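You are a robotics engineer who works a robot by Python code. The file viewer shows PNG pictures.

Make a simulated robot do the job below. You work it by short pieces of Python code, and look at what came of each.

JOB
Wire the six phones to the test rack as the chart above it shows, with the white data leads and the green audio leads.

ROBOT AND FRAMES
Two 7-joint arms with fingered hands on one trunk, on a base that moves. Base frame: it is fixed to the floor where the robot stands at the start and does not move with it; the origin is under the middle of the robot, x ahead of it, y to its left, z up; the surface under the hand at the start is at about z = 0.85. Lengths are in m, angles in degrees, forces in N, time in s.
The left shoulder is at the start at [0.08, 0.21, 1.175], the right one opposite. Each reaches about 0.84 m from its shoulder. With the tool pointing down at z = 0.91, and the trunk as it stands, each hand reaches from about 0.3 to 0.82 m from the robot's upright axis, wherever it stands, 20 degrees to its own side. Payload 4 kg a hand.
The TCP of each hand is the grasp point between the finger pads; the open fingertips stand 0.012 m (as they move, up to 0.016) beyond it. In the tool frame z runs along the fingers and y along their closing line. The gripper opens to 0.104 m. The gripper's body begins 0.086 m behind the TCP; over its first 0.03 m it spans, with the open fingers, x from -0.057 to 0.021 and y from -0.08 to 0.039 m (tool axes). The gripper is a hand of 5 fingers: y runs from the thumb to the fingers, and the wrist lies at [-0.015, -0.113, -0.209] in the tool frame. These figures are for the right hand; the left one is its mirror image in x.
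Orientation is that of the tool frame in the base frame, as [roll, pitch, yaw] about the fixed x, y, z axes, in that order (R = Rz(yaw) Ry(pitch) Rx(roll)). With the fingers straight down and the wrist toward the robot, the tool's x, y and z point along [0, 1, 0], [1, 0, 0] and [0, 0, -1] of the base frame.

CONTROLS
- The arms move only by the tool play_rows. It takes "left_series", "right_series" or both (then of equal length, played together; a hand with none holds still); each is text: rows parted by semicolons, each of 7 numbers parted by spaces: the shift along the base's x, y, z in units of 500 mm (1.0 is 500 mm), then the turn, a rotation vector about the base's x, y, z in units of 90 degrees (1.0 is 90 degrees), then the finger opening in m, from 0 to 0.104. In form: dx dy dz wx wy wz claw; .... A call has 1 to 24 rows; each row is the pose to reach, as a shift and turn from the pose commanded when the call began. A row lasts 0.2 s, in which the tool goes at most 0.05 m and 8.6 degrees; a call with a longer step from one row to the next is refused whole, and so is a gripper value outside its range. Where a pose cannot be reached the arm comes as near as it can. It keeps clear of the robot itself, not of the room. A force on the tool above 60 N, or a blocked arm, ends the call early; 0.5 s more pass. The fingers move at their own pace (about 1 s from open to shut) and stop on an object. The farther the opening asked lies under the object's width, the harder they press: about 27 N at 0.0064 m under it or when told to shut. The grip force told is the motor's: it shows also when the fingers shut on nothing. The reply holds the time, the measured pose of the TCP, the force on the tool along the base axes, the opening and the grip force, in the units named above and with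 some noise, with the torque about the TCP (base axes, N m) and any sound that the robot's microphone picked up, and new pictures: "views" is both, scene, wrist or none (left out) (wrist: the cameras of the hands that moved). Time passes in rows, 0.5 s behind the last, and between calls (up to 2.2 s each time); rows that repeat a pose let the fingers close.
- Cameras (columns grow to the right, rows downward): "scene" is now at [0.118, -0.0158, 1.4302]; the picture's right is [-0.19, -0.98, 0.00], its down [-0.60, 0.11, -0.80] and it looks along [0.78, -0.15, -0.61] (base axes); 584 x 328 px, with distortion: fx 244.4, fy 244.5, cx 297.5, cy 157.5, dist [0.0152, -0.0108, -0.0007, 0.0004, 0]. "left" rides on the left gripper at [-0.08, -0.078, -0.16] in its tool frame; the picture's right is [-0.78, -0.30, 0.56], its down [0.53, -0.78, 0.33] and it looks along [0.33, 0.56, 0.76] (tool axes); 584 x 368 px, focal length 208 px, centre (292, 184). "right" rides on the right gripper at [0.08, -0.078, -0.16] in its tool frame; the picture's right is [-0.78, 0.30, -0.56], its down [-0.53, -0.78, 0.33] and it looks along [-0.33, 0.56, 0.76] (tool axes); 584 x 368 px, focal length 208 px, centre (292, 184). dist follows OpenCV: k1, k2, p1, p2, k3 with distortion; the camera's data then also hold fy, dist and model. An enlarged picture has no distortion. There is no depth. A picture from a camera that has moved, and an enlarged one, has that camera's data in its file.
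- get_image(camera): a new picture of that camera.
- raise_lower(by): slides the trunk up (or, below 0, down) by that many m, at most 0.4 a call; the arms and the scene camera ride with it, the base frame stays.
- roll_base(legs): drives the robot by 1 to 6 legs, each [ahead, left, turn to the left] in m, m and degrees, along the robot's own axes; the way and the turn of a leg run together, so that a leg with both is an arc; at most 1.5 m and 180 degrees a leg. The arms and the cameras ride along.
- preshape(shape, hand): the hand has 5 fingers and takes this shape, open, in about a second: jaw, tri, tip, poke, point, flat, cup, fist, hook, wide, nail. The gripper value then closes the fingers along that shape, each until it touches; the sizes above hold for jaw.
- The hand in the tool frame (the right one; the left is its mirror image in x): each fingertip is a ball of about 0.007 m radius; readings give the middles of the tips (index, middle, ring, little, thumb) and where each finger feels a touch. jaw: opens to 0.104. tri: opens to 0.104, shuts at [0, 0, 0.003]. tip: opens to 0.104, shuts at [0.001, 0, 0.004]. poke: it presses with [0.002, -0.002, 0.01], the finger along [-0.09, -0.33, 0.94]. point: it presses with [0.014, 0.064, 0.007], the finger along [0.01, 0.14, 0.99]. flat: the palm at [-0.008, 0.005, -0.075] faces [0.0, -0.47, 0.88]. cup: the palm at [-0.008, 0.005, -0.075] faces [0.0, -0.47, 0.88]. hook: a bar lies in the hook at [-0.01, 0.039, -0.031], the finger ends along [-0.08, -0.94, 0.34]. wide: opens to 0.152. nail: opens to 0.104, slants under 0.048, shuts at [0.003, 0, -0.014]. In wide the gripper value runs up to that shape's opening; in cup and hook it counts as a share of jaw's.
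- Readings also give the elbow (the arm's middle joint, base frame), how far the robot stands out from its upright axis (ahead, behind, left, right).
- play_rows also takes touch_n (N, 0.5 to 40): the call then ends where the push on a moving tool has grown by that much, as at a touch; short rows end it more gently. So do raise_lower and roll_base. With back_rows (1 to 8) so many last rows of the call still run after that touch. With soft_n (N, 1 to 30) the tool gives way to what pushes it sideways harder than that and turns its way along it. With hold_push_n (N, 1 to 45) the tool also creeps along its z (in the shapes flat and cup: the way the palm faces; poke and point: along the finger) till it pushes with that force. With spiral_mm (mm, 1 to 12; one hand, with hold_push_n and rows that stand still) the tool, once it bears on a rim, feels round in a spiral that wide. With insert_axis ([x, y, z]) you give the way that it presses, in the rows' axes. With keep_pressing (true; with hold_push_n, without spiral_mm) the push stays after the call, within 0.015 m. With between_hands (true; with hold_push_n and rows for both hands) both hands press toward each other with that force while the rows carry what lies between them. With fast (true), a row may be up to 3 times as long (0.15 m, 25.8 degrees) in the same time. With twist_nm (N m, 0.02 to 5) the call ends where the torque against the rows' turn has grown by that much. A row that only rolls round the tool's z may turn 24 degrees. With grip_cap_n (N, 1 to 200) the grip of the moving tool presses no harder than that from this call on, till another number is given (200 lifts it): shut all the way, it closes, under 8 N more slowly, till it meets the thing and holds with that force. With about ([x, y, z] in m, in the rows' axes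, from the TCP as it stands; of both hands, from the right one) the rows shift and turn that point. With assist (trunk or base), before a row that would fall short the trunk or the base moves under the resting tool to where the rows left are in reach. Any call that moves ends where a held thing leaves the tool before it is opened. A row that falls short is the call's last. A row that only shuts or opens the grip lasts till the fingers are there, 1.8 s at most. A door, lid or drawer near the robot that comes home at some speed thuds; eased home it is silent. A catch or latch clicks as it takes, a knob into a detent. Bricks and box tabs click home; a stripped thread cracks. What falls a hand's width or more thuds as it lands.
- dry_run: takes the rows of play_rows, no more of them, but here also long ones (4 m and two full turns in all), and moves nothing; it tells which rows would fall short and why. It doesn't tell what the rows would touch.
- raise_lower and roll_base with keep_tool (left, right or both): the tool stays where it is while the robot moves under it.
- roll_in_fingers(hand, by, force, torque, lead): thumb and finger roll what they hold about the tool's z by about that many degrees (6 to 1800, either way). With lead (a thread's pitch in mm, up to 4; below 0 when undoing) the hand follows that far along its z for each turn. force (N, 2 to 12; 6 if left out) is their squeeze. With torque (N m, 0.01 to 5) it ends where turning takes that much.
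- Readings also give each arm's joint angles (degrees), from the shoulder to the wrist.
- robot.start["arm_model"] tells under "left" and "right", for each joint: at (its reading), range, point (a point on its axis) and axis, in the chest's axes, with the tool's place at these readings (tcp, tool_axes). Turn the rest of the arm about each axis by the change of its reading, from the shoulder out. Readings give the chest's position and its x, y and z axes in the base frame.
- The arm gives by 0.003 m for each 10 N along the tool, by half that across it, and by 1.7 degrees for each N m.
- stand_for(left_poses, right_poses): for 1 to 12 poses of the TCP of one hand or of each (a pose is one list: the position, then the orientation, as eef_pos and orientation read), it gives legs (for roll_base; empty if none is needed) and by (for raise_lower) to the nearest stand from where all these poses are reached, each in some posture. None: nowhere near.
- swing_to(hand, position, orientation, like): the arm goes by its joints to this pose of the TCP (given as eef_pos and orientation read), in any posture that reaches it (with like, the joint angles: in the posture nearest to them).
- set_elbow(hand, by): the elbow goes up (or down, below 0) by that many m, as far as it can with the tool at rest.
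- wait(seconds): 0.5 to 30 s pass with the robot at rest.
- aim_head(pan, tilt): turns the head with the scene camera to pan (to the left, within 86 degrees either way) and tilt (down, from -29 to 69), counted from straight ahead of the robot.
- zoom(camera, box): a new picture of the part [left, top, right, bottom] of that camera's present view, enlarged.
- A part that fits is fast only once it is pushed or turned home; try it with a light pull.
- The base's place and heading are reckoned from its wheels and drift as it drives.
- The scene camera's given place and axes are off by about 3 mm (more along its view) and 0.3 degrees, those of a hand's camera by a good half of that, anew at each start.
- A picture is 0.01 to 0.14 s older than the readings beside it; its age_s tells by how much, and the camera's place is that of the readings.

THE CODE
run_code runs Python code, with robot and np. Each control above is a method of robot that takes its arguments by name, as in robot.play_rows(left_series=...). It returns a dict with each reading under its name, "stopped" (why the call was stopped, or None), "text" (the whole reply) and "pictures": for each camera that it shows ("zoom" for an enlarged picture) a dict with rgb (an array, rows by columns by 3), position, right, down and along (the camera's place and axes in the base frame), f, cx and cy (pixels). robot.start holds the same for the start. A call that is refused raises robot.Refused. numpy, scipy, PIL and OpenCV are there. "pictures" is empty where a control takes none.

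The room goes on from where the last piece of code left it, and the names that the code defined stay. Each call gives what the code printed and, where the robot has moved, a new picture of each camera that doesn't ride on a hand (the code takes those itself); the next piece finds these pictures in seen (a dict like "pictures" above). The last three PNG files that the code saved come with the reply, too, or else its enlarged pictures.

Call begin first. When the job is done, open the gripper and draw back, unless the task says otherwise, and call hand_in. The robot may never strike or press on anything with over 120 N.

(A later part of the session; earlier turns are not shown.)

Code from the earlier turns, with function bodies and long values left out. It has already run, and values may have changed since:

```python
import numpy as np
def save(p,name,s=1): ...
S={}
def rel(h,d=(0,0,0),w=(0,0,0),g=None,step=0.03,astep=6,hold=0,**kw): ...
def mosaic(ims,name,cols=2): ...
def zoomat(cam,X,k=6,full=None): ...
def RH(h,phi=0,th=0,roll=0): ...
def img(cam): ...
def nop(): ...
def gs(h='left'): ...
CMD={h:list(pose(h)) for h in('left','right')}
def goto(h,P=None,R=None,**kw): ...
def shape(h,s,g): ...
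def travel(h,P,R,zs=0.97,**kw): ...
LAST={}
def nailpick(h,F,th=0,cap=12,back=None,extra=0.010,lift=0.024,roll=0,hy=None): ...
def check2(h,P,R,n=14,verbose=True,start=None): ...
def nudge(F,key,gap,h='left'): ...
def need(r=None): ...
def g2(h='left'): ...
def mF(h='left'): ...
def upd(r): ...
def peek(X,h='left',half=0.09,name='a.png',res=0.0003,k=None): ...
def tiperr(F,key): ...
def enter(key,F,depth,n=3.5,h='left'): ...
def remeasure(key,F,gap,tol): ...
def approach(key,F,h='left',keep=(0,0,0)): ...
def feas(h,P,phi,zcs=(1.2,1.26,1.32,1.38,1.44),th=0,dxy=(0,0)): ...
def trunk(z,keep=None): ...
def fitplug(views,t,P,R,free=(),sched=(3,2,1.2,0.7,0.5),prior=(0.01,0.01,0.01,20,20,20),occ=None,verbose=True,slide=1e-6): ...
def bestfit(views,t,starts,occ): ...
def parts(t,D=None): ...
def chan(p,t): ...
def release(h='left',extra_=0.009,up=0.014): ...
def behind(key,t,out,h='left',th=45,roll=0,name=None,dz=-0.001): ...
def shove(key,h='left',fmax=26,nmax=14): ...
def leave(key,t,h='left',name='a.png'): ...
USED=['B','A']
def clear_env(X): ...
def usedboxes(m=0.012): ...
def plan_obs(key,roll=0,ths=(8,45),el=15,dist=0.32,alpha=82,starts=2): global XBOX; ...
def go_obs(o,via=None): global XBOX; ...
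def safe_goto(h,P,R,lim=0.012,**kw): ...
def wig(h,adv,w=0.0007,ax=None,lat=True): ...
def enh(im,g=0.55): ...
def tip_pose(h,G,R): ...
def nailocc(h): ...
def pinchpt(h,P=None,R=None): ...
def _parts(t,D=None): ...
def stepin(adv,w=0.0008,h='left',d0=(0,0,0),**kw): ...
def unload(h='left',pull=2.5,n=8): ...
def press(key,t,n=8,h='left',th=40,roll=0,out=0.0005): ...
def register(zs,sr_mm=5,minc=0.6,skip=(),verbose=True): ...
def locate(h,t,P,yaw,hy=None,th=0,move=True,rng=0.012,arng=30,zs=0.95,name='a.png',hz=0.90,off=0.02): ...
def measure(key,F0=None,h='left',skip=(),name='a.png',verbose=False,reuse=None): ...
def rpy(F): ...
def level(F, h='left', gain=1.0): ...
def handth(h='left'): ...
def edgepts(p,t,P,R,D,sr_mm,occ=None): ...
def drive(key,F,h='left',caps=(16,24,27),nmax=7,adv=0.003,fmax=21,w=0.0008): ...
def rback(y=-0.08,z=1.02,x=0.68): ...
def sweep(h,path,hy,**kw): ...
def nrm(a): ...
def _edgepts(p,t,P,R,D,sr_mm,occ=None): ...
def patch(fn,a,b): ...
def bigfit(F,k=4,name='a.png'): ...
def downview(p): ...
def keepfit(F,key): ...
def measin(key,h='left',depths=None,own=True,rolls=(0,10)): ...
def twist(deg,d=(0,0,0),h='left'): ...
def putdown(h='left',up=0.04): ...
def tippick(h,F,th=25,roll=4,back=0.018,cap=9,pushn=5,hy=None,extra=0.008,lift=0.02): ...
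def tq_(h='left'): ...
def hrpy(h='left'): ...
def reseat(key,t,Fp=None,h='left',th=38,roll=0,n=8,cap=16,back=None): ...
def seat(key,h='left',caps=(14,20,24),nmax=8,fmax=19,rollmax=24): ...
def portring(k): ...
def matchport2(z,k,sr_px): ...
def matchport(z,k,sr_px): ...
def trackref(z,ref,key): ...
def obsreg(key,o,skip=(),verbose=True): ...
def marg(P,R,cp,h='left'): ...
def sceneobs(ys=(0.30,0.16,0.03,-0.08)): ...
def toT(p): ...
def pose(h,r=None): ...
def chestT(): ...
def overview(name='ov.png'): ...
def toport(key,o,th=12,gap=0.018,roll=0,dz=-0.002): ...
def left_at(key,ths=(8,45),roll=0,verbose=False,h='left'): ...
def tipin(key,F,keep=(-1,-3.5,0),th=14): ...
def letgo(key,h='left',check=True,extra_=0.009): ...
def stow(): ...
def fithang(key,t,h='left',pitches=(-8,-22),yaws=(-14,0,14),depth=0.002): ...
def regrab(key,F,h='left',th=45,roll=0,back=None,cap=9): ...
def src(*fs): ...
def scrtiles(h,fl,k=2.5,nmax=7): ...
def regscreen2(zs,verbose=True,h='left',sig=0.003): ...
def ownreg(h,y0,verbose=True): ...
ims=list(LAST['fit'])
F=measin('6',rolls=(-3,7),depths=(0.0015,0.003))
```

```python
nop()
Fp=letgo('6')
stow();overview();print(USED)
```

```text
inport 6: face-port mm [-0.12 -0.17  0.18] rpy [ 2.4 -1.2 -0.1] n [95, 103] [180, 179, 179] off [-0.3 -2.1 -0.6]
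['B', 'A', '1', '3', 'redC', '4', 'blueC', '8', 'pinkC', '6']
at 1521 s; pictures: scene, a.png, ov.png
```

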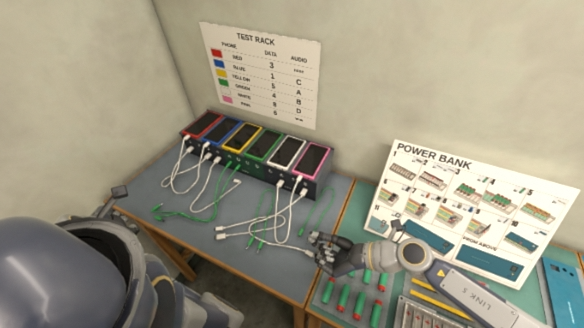

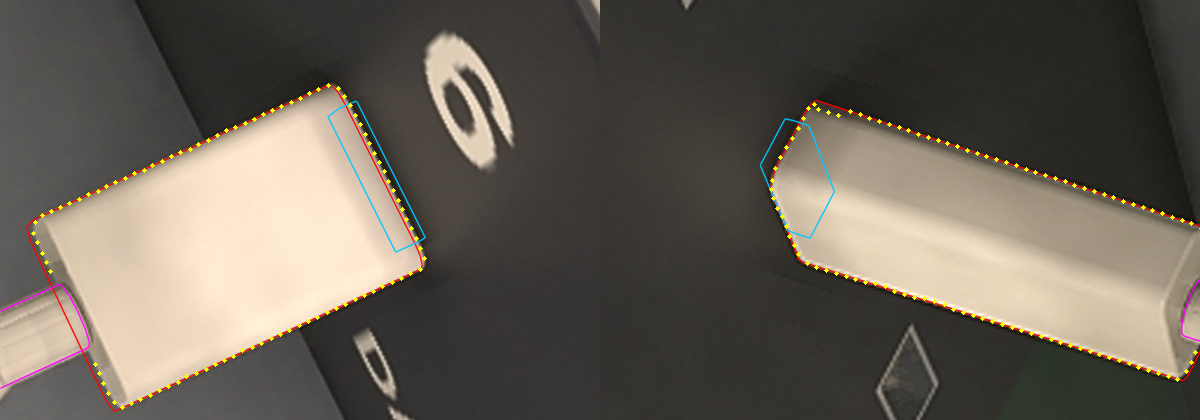

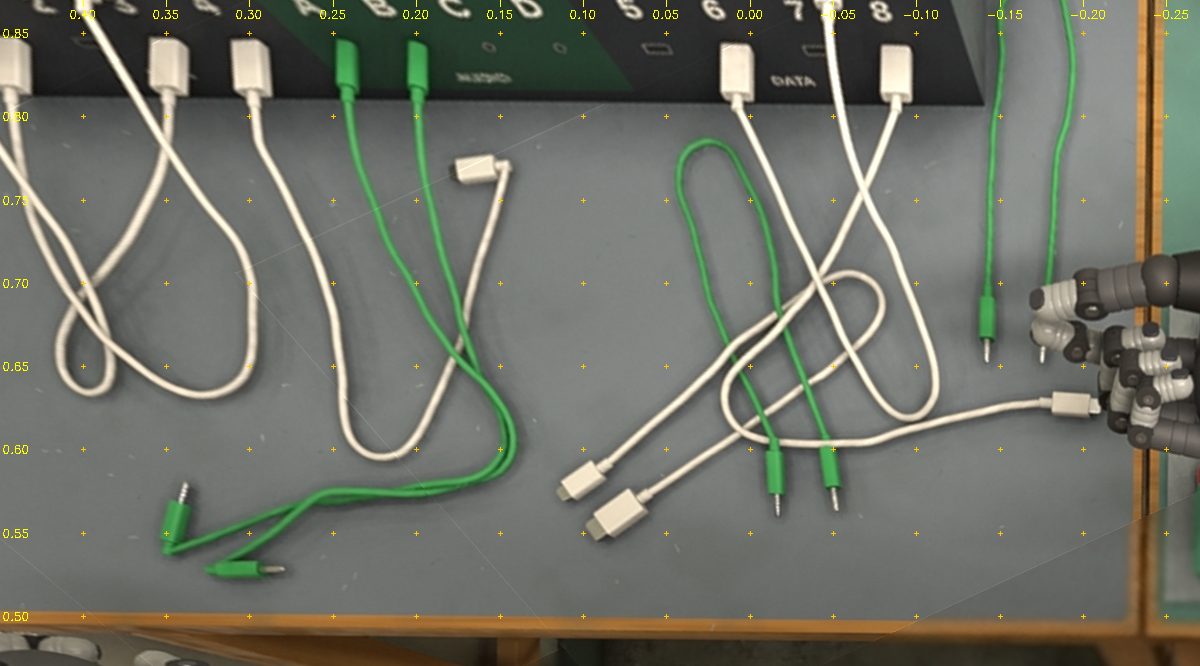

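```python
nop();print(CMD['right'][0],CMD['left'][0])
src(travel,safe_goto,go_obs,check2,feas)
```

```text
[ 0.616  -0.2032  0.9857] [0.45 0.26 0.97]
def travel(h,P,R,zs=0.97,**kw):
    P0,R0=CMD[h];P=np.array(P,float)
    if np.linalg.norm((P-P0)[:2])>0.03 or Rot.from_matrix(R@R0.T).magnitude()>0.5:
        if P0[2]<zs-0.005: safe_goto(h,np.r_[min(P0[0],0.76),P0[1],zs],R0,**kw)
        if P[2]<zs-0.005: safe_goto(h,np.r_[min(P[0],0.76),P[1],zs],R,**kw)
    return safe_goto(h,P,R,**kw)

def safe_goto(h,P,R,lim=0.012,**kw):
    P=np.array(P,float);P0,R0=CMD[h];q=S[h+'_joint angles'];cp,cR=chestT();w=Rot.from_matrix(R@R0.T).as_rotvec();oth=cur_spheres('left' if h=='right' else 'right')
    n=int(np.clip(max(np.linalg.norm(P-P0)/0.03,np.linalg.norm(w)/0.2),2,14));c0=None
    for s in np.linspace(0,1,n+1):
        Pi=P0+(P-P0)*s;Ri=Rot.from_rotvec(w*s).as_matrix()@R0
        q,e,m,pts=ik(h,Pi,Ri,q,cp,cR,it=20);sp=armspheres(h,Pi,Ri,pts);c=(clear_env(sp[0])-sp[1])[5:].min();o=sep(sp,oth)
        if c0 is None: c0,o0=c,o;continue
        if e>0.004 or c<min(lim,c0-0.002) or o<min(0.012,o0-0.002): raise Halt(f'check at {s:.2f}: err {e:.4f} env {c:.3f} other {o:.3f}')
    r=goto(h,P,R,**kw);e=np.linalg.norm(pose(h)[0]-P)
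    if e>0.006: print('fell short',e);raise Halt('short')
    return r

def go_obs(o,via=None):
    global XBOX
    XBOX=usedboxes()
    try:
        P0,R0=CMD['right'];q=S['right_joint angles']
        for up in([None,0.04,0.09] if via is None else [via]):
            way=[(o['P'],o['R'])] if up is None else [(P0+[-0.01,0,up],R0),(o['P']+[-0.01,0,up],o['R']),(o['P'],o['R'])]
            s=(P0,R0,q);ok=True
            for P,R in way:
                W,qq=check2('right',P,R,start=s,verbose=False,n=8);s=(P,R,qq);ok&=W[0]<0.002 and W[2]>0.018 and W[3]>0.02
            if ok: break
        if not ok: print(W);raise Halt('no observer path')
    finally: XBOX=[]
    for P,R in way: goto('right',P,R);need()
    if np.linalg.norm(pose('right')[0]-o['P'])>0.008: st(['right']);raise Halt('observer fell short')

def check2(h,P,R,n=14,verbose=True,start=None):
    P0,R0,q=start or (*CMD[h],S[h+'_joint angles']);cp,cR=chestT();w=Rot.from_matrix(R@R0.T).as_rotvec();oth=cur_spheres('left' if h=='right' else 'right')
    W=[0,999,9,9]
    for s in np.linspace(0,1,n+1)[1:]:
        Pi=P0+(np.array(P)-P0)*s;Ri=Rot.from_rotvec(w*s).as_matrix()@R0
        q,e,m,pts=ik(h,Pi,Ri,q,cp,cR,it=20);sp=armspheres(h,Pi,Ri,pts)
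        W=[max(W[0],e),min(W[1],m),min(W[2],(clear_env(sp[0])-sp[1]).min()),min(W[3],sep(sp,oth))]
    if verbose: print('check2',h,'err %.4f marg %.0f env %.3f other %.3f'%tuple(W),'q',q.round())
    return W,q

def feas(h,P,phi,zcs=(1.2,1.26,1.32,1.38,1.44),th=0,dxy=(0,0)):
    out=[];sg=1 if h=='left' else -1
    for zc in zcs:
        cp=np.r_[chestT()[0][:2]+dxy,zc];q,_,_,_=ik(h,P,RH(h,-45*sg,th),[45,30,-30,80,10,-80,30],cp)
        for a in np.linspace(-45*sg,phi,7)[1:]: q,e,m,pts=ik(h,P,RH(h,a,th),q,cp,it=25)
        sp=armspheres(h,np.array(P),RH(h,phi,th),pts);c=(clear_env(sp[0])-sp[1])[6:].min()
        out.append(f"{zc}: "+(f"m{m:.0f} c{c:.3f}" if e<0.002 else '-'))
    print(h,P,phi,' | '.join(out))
at 1521 s; pictures: none, as the robot has not moved
```

```python
nop()
P0,R0=CMD['right']
for P in ([0.56,-0.40,1.06],[0.58,-0.36,1.08],[0.60,-0.40,1.1]):
    W,q=check2('right',P,R0)
    if W[0]<0.002 and W[2]>0.03: break
safe_goto('right',P,R0)
RPARK=(np.array(P),R0.copy())
feas('left',[0.588,-0.015,0.87],-180,zcs=(1.33,));feas('left',[0.48,-0.02,0.88],-180,zcs=(1.33,));feas('left',[0.48,-0.1,0.88],-130,zcs=(1.33,));feas('left',[0.5,-0.2,0.88],-90,zcs=(1.33,))
shape('left','nail',0.02)
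safe_goto('left',[0.55,0.05,0.99],RH('left',-90,0))
F=locate('left','J',[0.573,-0.015],180,hy=-180,zs=0.97)
```

```text
check2 right err 0.0000 marg 26 env 0.039 other 0.190 q [  81.   56. -109.  105.  -66.   65.  -68.]
left [0.588, -0.015, 0.87] -180 1.33: m5 c0.075
left [0.48, -0.02, 0.88] -180 1.33: m23 c0.085
left [0.48, -0.1, 0.88] -130 1.33: m25 c0.090
left [0.5, -0.2, 0.88] -90 1.33: m27 c0.064
Traceback (most recent call last):
  File "code278", line 11, in <module>
    F=locate('left','J',[0.573,-0.015],180,hy=-180,zs=0.97)
  File "code162", line 6, in locate
    travel(h,G,RH(h,hy,th),zs=zs)
    ~~~~~~^^^^^^^^^^^^^^^^^^^^^^^
  File "code52", line 23, in travel
    if P[2]<zs-0.005: safe_goto(h,np.r_[min(P[0],0.76),P[1],zs],R,**kw)
                      ~~~~~~~~~^^^^^^^^^^^^^^^^^^^^^^^^^^^^^^^^^^^^^^^^
  File "code125", line 10, in safe_goto
    if e>0.004 or c<min(lim,c0-0.002) or o<min(0.012,o0-0.002): raise Halt(f'check at {s:.2f}: err {e:.4f} env {c:.3f} other {o:.3f}')
                                                                ^^^^^^^^^^^^^^^^^^^^^^^^^^^^^^^^^^^^^^^^^^^^^^^^^^^^^^^^^^^^^^^^^^^^^^
Halt: check at 0.71: err 0.0054 env 0.171 other 0.296
at 1527 s; pictures: scene
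```

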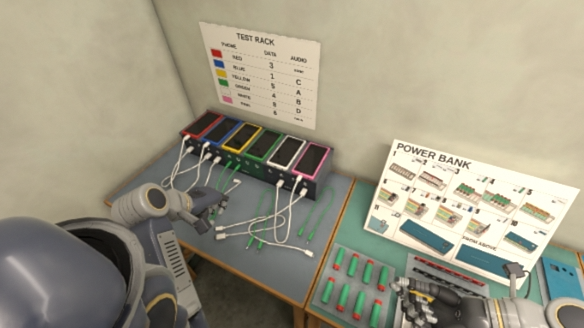

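```python
nop();print(chestT()[0],S['left_joint angles'])
for z in(0.86,0.90,0.94):
    for hy in(-168,-180): feas('left',[0.60,-0.015,z],hy,zcs=(1.28,1.33,1.38,1.43))
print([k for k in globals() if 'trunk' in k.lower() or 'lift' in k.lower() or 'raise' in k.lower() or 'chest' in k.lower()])
```

```text
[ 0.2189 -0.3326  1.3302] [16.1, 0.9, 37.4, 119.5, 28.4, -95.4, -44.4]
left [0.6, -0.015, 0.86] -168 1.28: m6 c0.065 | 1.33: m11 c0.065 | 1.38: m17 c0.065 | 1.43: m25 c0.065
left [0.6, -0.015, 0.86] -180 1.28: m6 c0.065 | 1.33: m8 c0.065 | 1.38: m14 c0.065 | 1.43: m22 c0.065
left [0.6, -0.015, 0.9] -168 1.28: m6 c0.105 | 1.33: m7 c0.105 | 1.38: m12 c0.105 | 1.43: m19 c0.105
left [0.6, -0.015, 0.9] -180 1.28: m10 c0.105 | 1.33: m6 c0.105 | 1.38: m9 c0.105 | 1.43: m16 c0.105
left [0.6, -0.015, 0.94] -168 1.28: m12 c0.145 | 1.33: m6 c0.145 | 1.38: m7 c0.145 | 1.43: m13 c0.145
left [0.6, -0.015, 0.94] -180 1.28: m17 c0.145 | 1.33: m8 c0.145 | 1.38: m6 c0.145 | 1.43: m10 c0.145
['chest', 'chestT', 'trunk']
at 1527 s; pictures: none, as the robot has not moved
```

```python
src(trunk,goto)
for z,hy in((0.93,-180),(0.93,-168),(0.95,-168)):
    W,q=check2('left',[0.605,-0.015,z],RH('left',hy,0))
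    W,q=check2('left',[0.588,-0.015,0.85],RH('left',hy,0),start=(np.array([0.605,-0.015,z]),RH('left',hy,0),q))
```

```text
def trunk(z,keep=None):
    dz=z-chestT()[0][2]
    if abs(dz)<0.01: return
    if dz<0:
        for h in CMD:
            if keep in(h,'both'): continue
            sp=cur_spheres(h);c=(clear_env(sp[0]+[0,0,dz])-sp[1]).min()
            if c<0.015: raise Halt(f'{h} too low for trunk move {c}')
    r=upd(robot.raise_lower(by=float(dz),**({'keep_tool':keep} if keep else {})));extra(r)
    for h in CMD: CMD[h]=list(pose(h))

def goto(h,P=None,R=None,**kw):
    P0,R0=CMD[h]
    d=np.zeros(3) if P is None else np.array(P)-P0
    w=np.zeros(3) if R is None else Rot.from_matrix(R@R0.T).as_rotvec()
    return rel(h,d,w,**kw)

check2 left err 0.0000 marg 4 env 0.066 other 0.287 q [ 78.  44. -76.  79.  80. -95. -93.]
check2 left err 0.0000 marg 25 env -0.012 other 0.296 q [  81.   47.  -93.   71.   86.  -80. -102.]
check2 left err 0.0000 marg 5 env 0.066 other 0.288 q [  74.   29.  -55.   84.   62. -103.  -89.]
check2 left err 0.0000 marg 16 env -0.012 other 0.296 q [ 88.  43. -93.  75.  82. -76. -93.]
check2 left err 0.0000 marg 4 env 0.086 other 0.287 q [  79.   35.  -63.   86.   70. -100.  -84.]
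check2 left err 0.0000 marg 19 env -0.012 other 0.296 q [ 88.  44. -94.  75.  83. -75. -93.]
at 1527 s; pictures: none, as the robot has not moved
```

```python
nop()
safe_goto('left',[0.57,0.02,0.935],RH('left',-125,0))
safe_goto('left',[0.595,-0.015,0.93],RH('left',-178,0))
F=locate('left','J',[0.573,-0.015],180,hy=-178,zs=0.93,off=0.012)
im=peek([0.60,-0.02],name='b.png',half=0.07)
```

```text
Traceback (most recent call last):
  File "code281", line 3, in <module>
    safe_goto('left',[0.595,-0.015,0.93],RH('left',-178,0))
    ~~~~~~~~~^^^^^^^^^^^^^^^^^^^^^^^^^^^^^^^^^^^^^^^^^^^^^^
  File "code125", line 10, in safe_goto
    if e>0.004 or c<min(lim,c0-0.002) or o<min(0.012,o0-0.002): raise Halt(f'check at {s:.2f}: err {e:.4f} env {c:.3f} other {o:.3f}')
                                                                ^^^^^^^^^^^^^^^^^^^^^^^^^^^^^^^^^^^^^^^^^^^^^^^^^^^^^^^^^^^^^^^^^^^^^^
Halt: check at 0.75: err 0.0062 env 0.126 other 0.296
at 1529 s; pictures: scene
```

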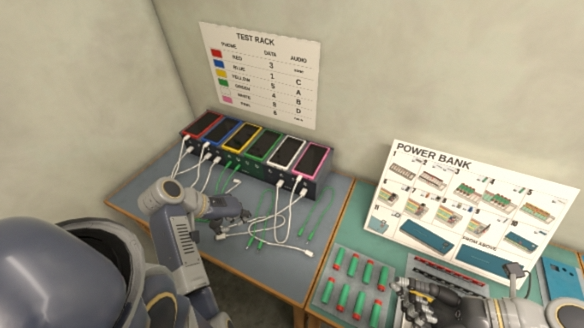

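```python
nop();print(S['left_joint angles'])
trunk(1.42)
print(CMD['left'][0],S['left_joint angles'])
safe_goto('left',[0.57,0.02,0.935],RH('left',-125,0));print(S['left_joint angles'])
W,q=check2('left',[0.595,-0.015,0.93],RH('left',-178,0))
if W[0]<0.002:
    goto('left',[0.595,-0.015,0.93],RH('left',-178,0));print(S['left_joint angles'],pose('left')[0])
    F=locate('left','J',[0.573,-0.015],180,hy=-178,zs=0.93,off=0.012)
    im=peek([0.60,-0.02],name='b.png',half=0.07)
```

```text
[17.0, 7.3, 35.1, 102.3, 33.6, -103.7, -77.7]
[0.572  0.0209 1.0229] [14.7, 7.4, 37.6, 102.4, 33.3, -103.9, -77.8]
[13.7, 1.7, 36.7, 89.7, 35.7, -88.1, -85.9]
check2 left err 0.0000 marg 12 env 0.066 other 0.287 q [  61.   22.  -38.   69.   48. -102. -112.]
[18.1, 20.1, 25.6, 69.4, 21.2, -110.8, -125.2] [ 0.5936 -0.0155  0.9297]
loc [ 0.5726 -0.0158  0.8541] 178.0 [65, 66, 57, 47, 66] [ -1.8   9.7 178. ]
at 1534 s; pictures: scene, a.png, b.png
```

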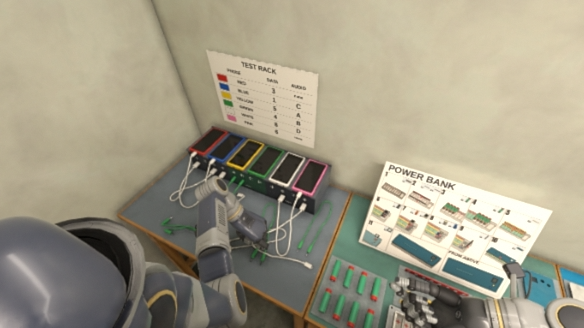

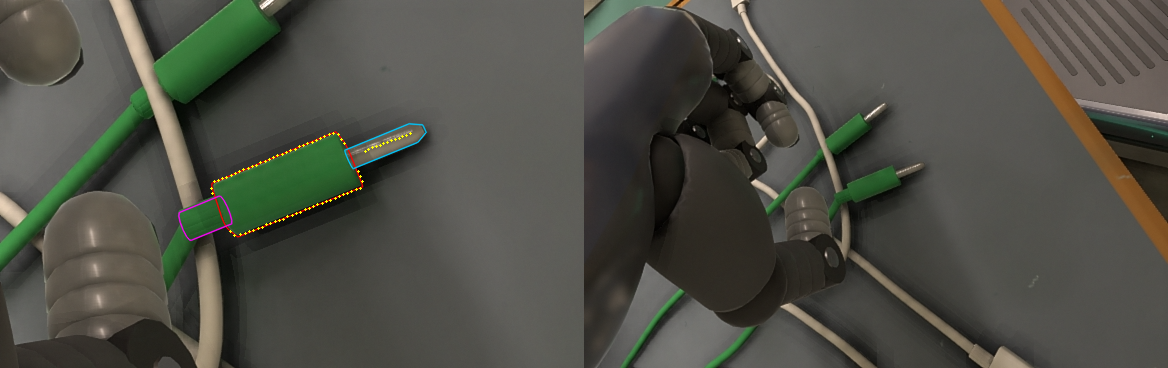

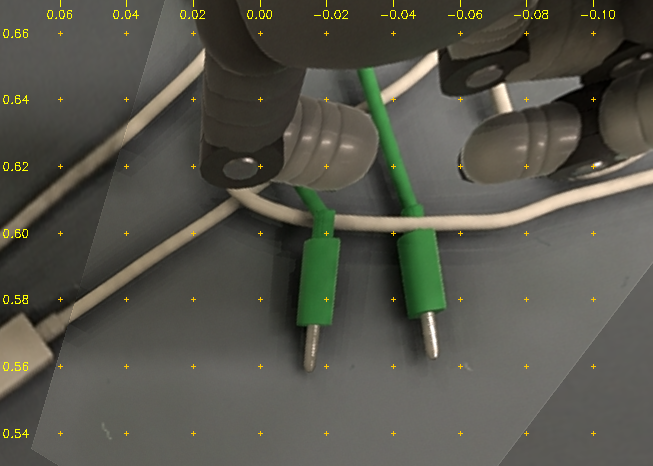

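```python
z=zoomat('left',[0.601,-0.03,0.856],6);z2=zoomat('scene',[0.65,-0.02,0.856],6)
mosaic([z['rgb'],z2['rgb']],'a.png')
```

```text
at 1534 s; pictures: a.png
```

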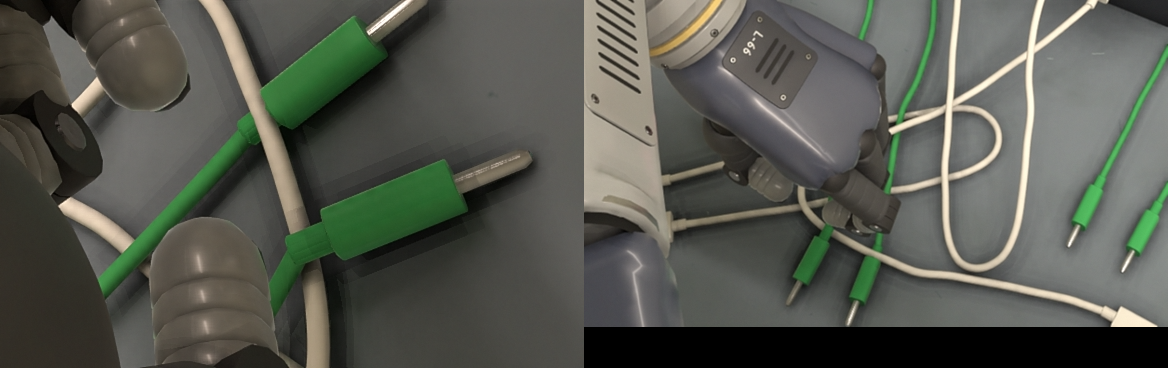

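```python
nop()
ok=nailpick('left',F,cap=8,back=0.013,hy=-180,lift=0.016)
print(ok,S['left_joint angles'])
if ok:
    safe_goto('left',[0.50,-0.03,0.868],RH('left',-165,0),lim=-0.02,step=0.015);gs()
    safe_goto('left',[0.46,-0.10,0.875],RH('left',-125,0),lim=-0.02,step=0.015);gs()
    overview()
mosaic(LAST['pk']+[img('left')['rgb']],'a.png')
```

```text
P [ 0.5858 -0.0181  0.8501] F [-0.7 -0.2  2.1] w 0.0194 g 0.0 I [-0.0029, 0.0172, -0.0128] T [-0.0018, -0.0174, -0.0158] touch [[-0.0012, 0.0287, -0.0094], None, None, None, None]
too high 0.8501
False [19.9, 19.5, 24.2, 60.1, 19.8, -103.0, -130.8]
at 1538 s; pictures: scene, a.png
```

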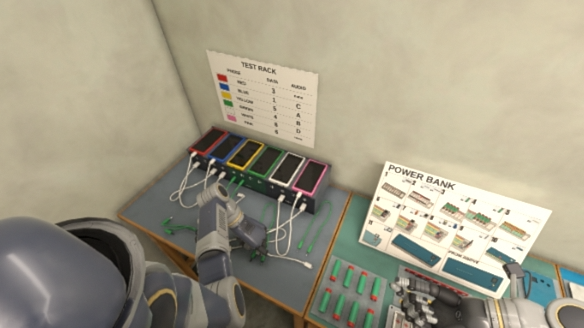

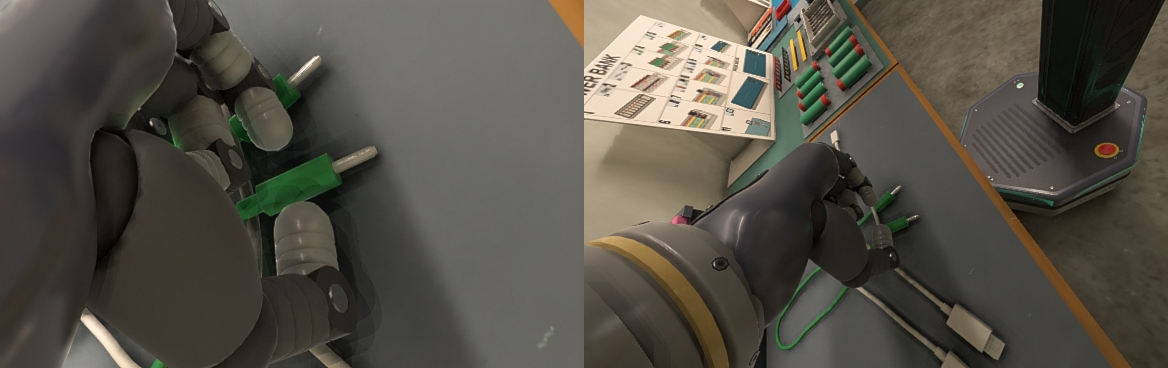

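```python
nop()
F=locate('left','J',[0.573,-0.016],178,move=False,name=None)
F2=dict(F,P=F['P']+[0,0.0045,0])
print(check2('left',[0.585,-0.012,0.85],RH('left',-190,0))[0])
ok=nailpick('left',F2,cap=8,back=0.012,hy=-190,lift=0.016)
print(ok,S['left_joint angles'])
mosaic(LAST['loc']+LAST['pk']+[img('left')['rgb']],'a.png')
```

```text
loc [ 0.5716 -0.0153  0.854 ] 175.4 [57, 58, 59, 46, 50] [ -3.    1.4 175.4]
check2 left err 0.0000 marg 13 env -0.012 other 0.281 q [  66.   35.  -71.   48.   69.  -84. -124.]
[np.float64(6.75355498938715e-16), np.float64(12.904325326836457), np.float64(-0.012), np.float64(0.280645676518859)]
 P [ 0.5872 -0.0114  0.8479] F [-0.  -0.3 -0.4] w 0.0197 g 0.0 I [-0.0029, 0.0172, -0.0128] T [-0.0018, -0.0174, -0.0158] touch [[0.0027, 0.0357, -0.0166], None, None, None, None]
too high 0.8479
False [21.9, 22.5, 20.5, 55.6, 16.3, -105.1, -138.8]
at 1542 s; pictures: scene, a.png
```

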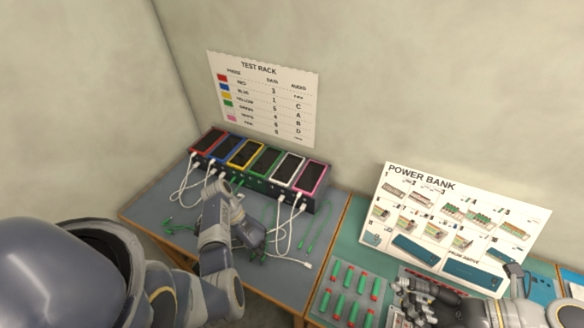

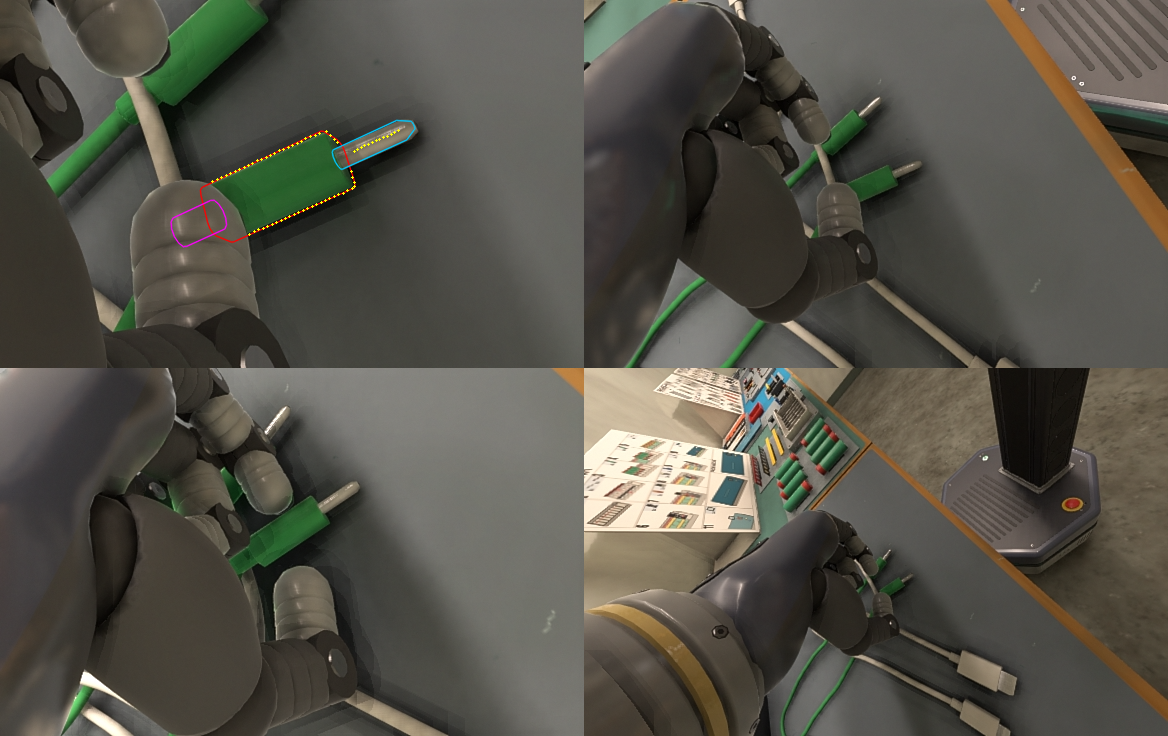

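```python
nop()
LAST['force']=True
F2=dict(F,P=F['P']+[0,0.005,0])
try: ok=nailpick('left',F2,cap=8,back=0.012,hy=-190,lift=0.016)
finally: LAST['force']=False
print(ok,S['left_joint angles'])
mosaic(LAST['pk']+[zoomat('left',pinchpt('left'),2.5)['rgb']],'a.png')
```

```text
P [ 0.5854 -0.012   0.8469] F [ 0.2 -0.3 -0.2] w 0.0193 g 0.1 I [-0.0033, 0.0169, -0.0135] T [-0.0018, -0.0174, -0.0158] touch [None, None, None, None, None]
 P [ 0.5862 -0.0119  0.8421] F [-0.8  0.3  3.8] w 0.0042 g 5.0 I [-0.004, 0.0069, -0.0142] T [-0.0024, -0.0122, -0.0147] touch [[-0.0043, 0.0051, -0.0103], None, None, None, [-0.0028, -0.006, -0.0137]]
 P [ 0.5858 -0.0113  0.8576] F [-0.6  0.  -0.1] w 0.0035 g 5.0 I [-0.0043, 0.0071, -0.0135] T [-0.0024, -0.0122, -0.0147] touch [[-0.0027, 0.0028, -0.0139], None, None, None, [-0.0034, -0.006, -0.0131]]
 P [ 0.5858 -0.011   0.8575] F [ 0.2  0.1 -0.4] w 0.0034 g 8.7 I [-0.0043, 0.0071, -0.0135] T [-0.0039, -0.0117, -0.0151] touch [[-0.0036, 0.0023, -0.0129], None, None, None, [-0.003, -0.0062, -0.0139]]
True [23.0, 23.3, 20.0, 50.8, 15.8, -101.5, -140.4]
at 1550 s; pictures: scene, a.png
```

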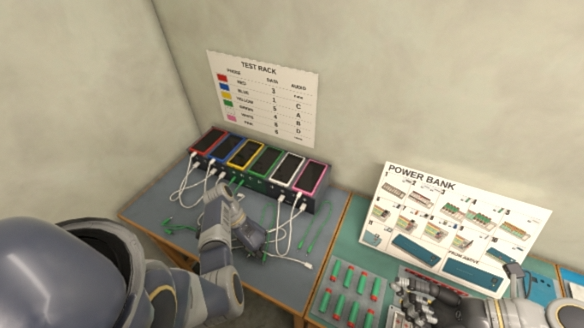

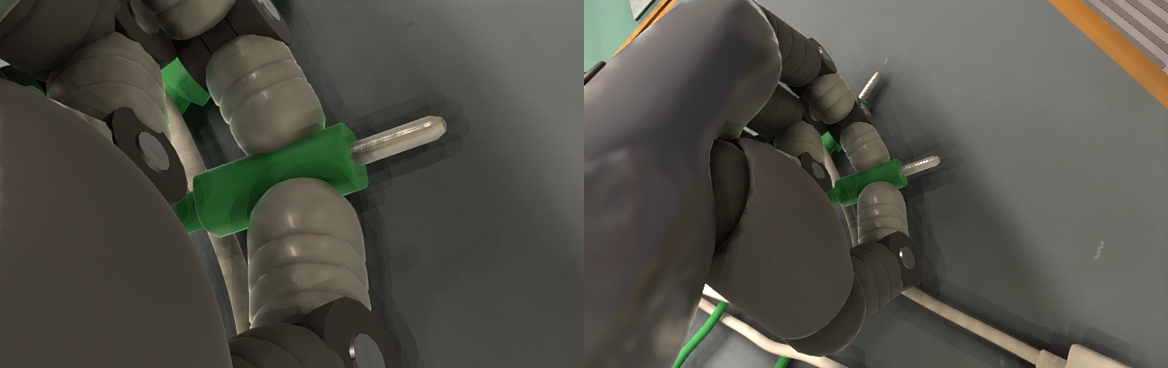

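```python
nop()
safe_goto('left',[0.52,-0.025,0.866],RH('left',-170,0),lim=-0.02,step=0.015);gs()
safe_goto('left',[0.47,-0.09,0.875],RH('left',-130,0),lim=-0.02,step=0.015);gs()
im=peek([0.60,-0.04],name='a.png',half=0.11,res=0.0004)
overview()
```

```text
P [ 0.52   -0.0234  0.8654] F [-0.4  0.5 -0.5] w 0.0033 g 7.8 I [-0.0043, 0.0071, -0.0135] T [-0.0039, -0.0117, -0.0151] touch [[-0.0024, 0.0025, -0.0123], None, None, None, [-0.003, -0.0068, -0.0142]]
 P [ 0.4704 -0.0889  0.8755] F [0.1 0.3 0.5] w 0.0028 g 8.5 I [-0.0043, 0.0071, -0.0135] T [-0.0034, -0.0106, -0.0156] touch [[-0.0022, 0.0033, -0.0137], None, None, None, [-0.0032, -0.0065, -0.0139]]
at 1555 s; pictures: scene, a.png, ov.png
```

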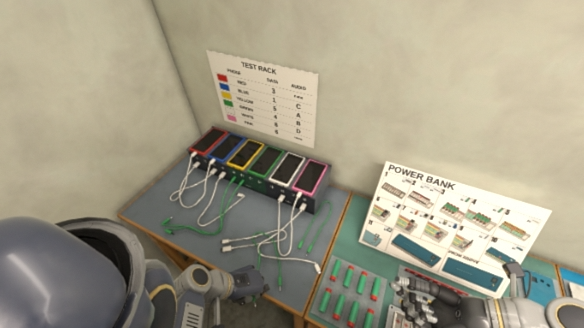

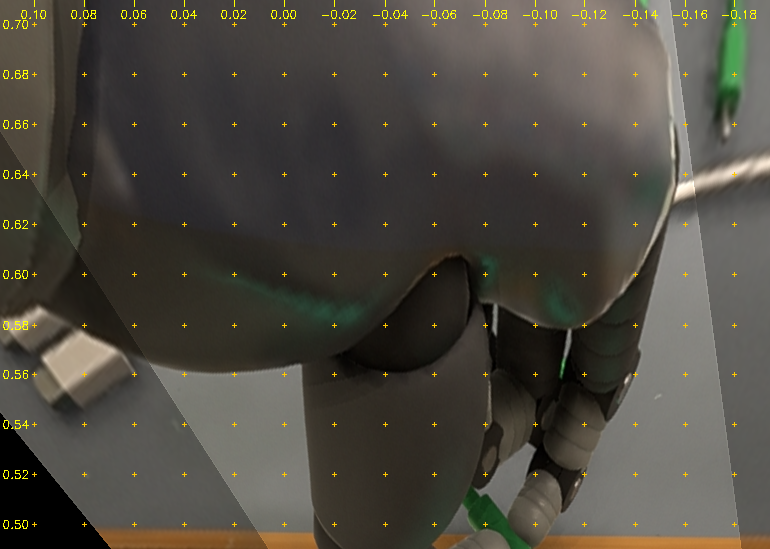

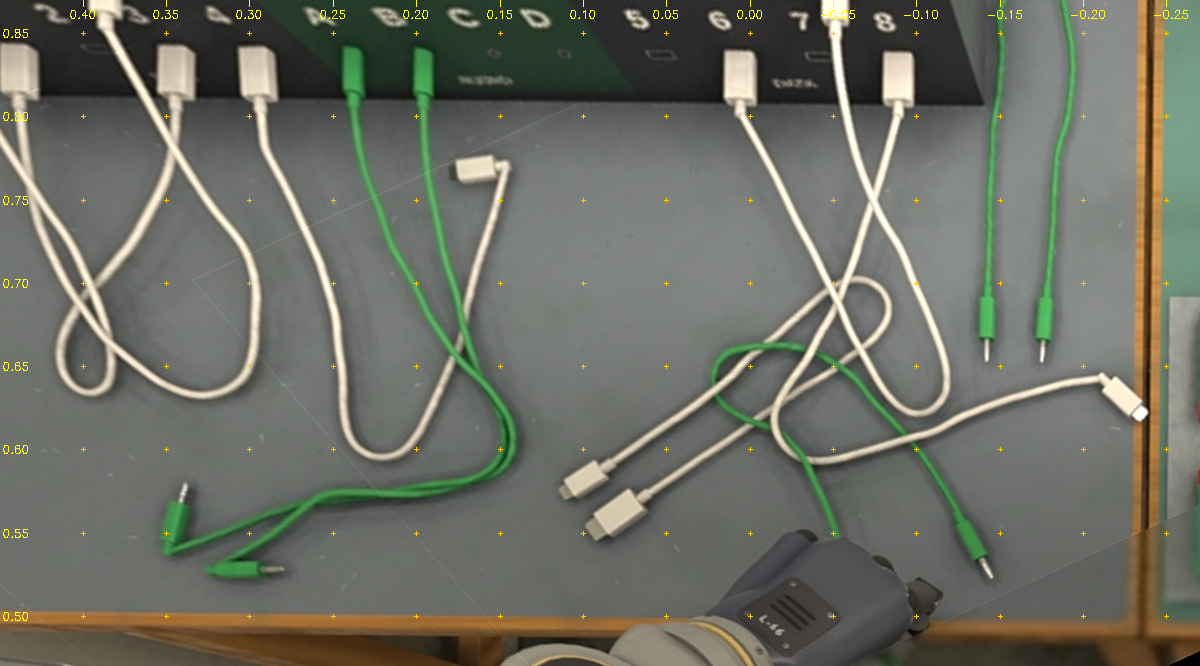

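```python
f=img('scene');z=zoomat('scene',[0.63,-0.035,0.853],6,f)
from PIL import Image
im=np.array(Image.fromarray(z['rgb']).resize((1168,656),Image.LANCZOS));save(im,'a.png')
```

```text
at 1556 s; pictures: a.png
```

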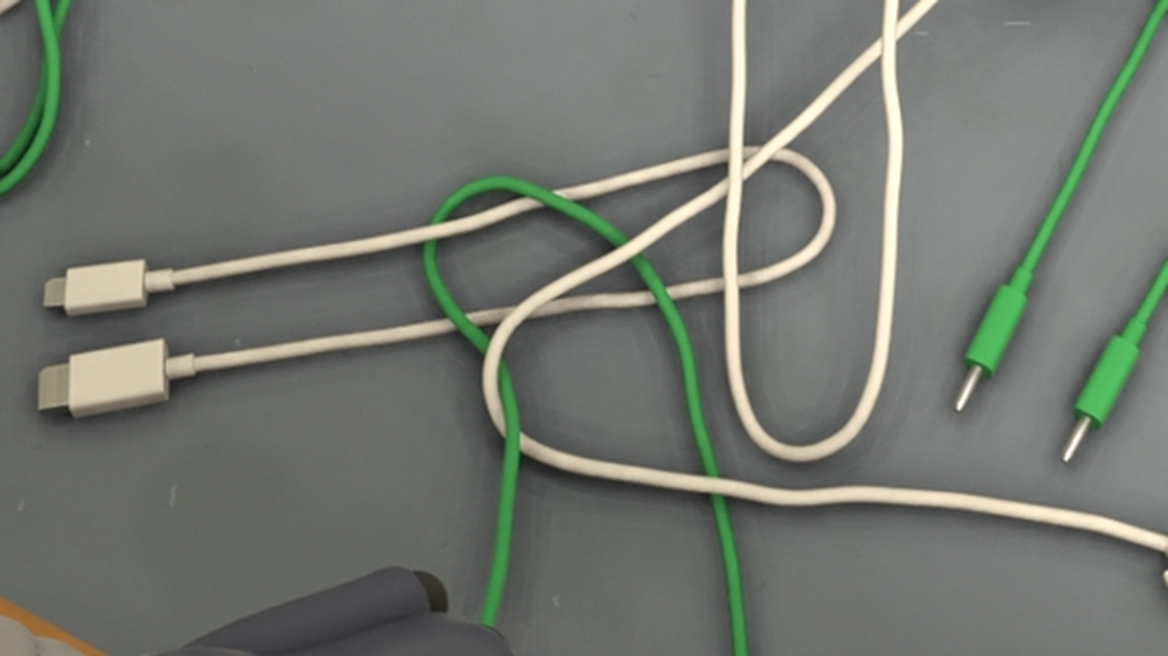

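```python
nop()
def tz(X=[0.61,-0.05,0.853],k=3.6): return zoomat('scene',X,k)['rgb']
ims=[]
for P in([0.43,-0.12,0.878],[0.39,-0.15,0.88]):
    W,q=check2('left',P,RH('left',-130,0))
    if W[0]>0.002: break
    goto('left',P,RH('left',-130,0),step=0.012,hold=1);gs();ims.append(tz())
mosaic(ims,'a.png')
```

```text
check2 left err 0.0000 marg 28 env 0.013 other 0.288 q [  9. -38.  16. 102.  52. -57. -88.]
 P [ 0.43   -0.1195  0.8781] F [ 0.1  1.2 -0.6] w 0.0028 g 8.3 I [-0.0043, 0.0071, -0.0135] T [-0.0024, -0.0118, -0.015] touch [[-0.003, 0.0013, -0.0127], None, None, None, [-0.0018, -0.0058, -0.0133]]
check2 left err 0.0000 marg 20 env 0.043 other 0.284 q [ 17. -46.  11. 104.  53. -54. -95.]
 P [ 0.3893 -0.1488  0.8797] F [ 0.2 -0.3  0.2] w 0.0028 g 8.2 I [-0.0043, 0.0071, -0.0135] T [-0.0024, -0.0118, -0.015] touch [[-0.0032, 0.0024, -0.013], None, None, None, [-0.0026, -0.0062, -0.0126]]
at 1559 s; pictures: scene, a.png
```

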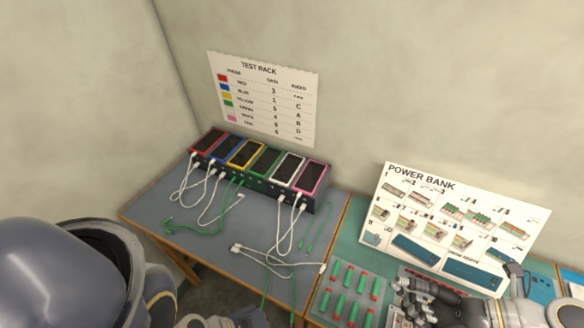

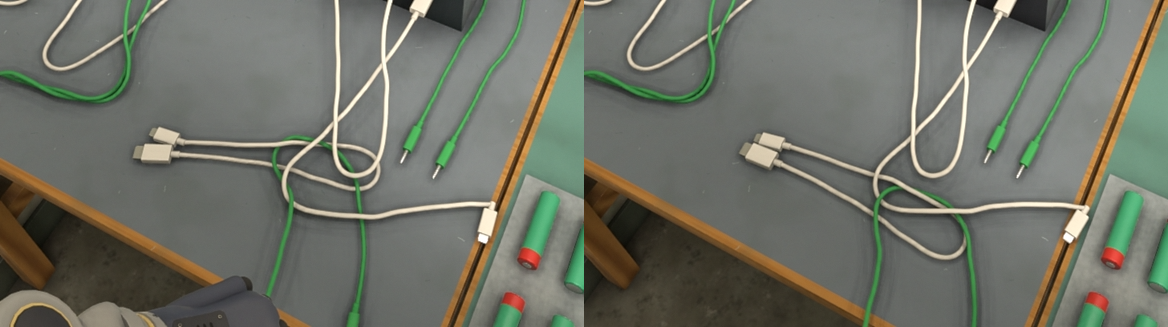

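```python
f=img('scene');z=zoomat('scene',[0.57,-0.08,0.853],6,f)
im=np.array(Image.fromarray(z['rgb']).resize((1168,656),Image.LANCZOS));save(im,'a.png')
overview();save(img('left')['rgb'],'b.png')
```

```text
at 1559 s; pictures: a.png, ov.png, b.png
```

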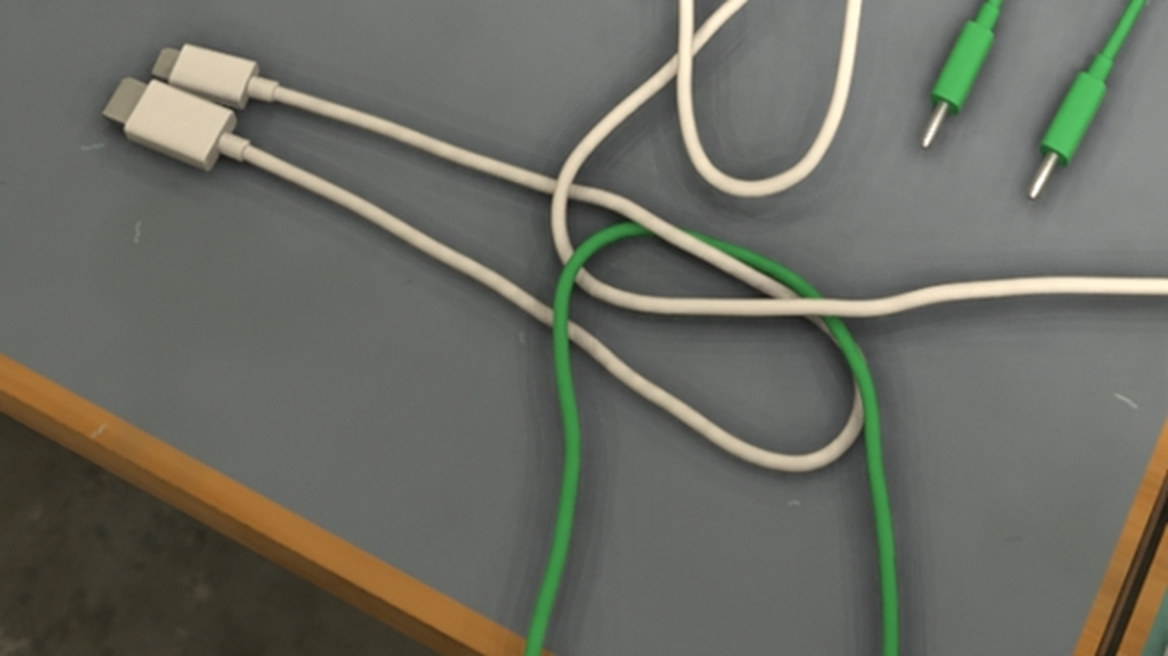

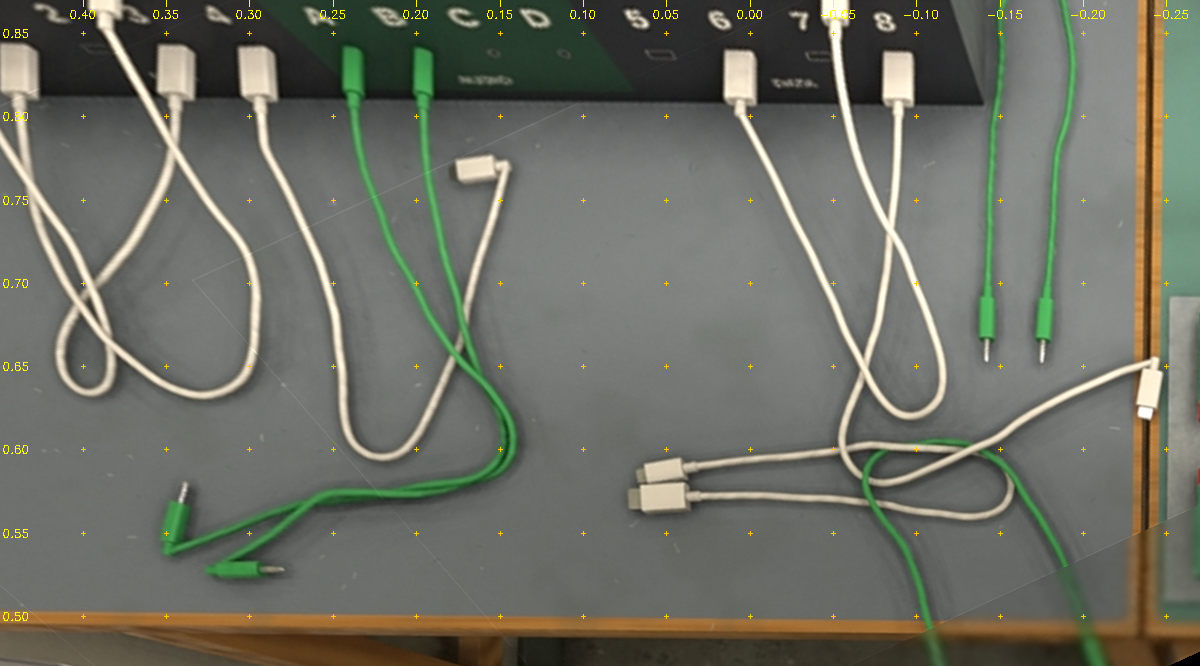

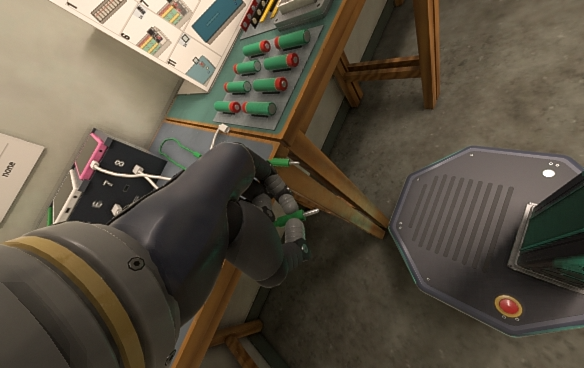

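```python
nop()
ims=[]
for P,hy in(([0.45,-0.05,0.895],-100),([0.54,0.03,0.915],-55),([0.62,0.10,0.925],-15),([0.63,0.16,0.93],5)):
    W,q=check2('left',P,RH('left',hy,5))
    if W[0]>0.002: break
    goto('left',P,RH('left',hy,5),step=0.015,hold=1);need();ims.append(tz([0.58,-0.06,0.853],3.2))
gs();mosaic(ims,'a.png')
```

```text
check2 left err 0.0000 marg 21 env 0.037 other 0.278 q [ 28. -32.  19. 102.  49. -60. -72.]
check2 left err 0.0000 marg 34 env 0.035 other 0.278 q [ 41. -21.   0. 102.  11. -46.  -9.]
check2 left err 0.0000 marg 45 env 0.052 other 0.284 q [ 36.   2. -12.  87. -28. -63.  59.]
check2 left err 0.0000 marg 43 env 0.061 other 0.295 q [ 32.  14.  -4.  75. -33. -72.  75.]
 P [0.6308 0.1619 0.9298] F [-0.5 -1.2 -0.7] w 0.0029 g 8.1 I [-0.0043, 0.0071, -0.0135] T [-0.0024, -0.0108, -0.0143] touch [[-0.0034, 0.0023, -0.0127], None, None, None, [-0.0031, -0.0059, -0.0141]]
at 1568 s; pictures: scene, a.png
```

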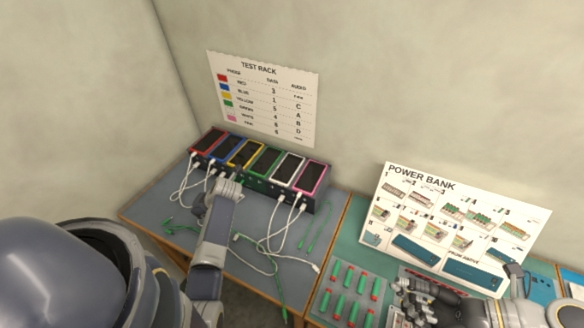

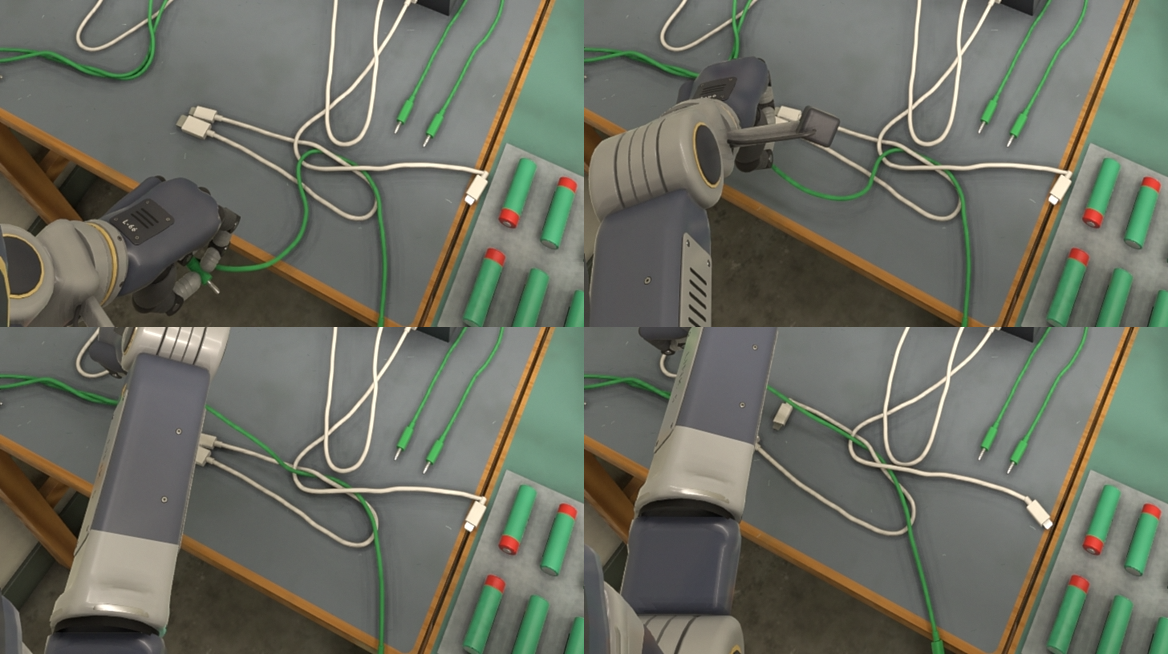

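```python
nop()
ims=[]
for P,hy in(([0.63,0.21,0.935],5),([0.62,0.26,0.94],5),([0.61,0.31,0.945],5),([0.60,0.36,0.945],5)):
    W,q=check2('left',P,RH('left',hy,5),verbose=False)
    if W[0]>0.002: break
    goto('left',P,RH('left',hy,5),step=0.012,hold=1);need();ims.append(tz([0.58,-0.02,0.853],3.2));print(mF('left').round(1))
gs();mosaic(ims,'a.png')
```

```text
[-0.2  0.   0. ]
[ 0.2  0.2 -0.6]
[ 0.5 -1.5 -1.3]
[-0.2 -0.6 -0.1]
 P [0.6001 0.3616 0.9442] F [-0.2 -0.6 -0.1] w 0.0029 g 7.8 I [-0.0043, 0.0071, -0.0135] T [-0.0024, -0.0108, -0.0143] touch [[-0.0027, 0.0026, -0.0122], None, None, None, [-0.0026, -0.0062, -0.0145]]
at 1575 s; pictures: scene, a.png
```

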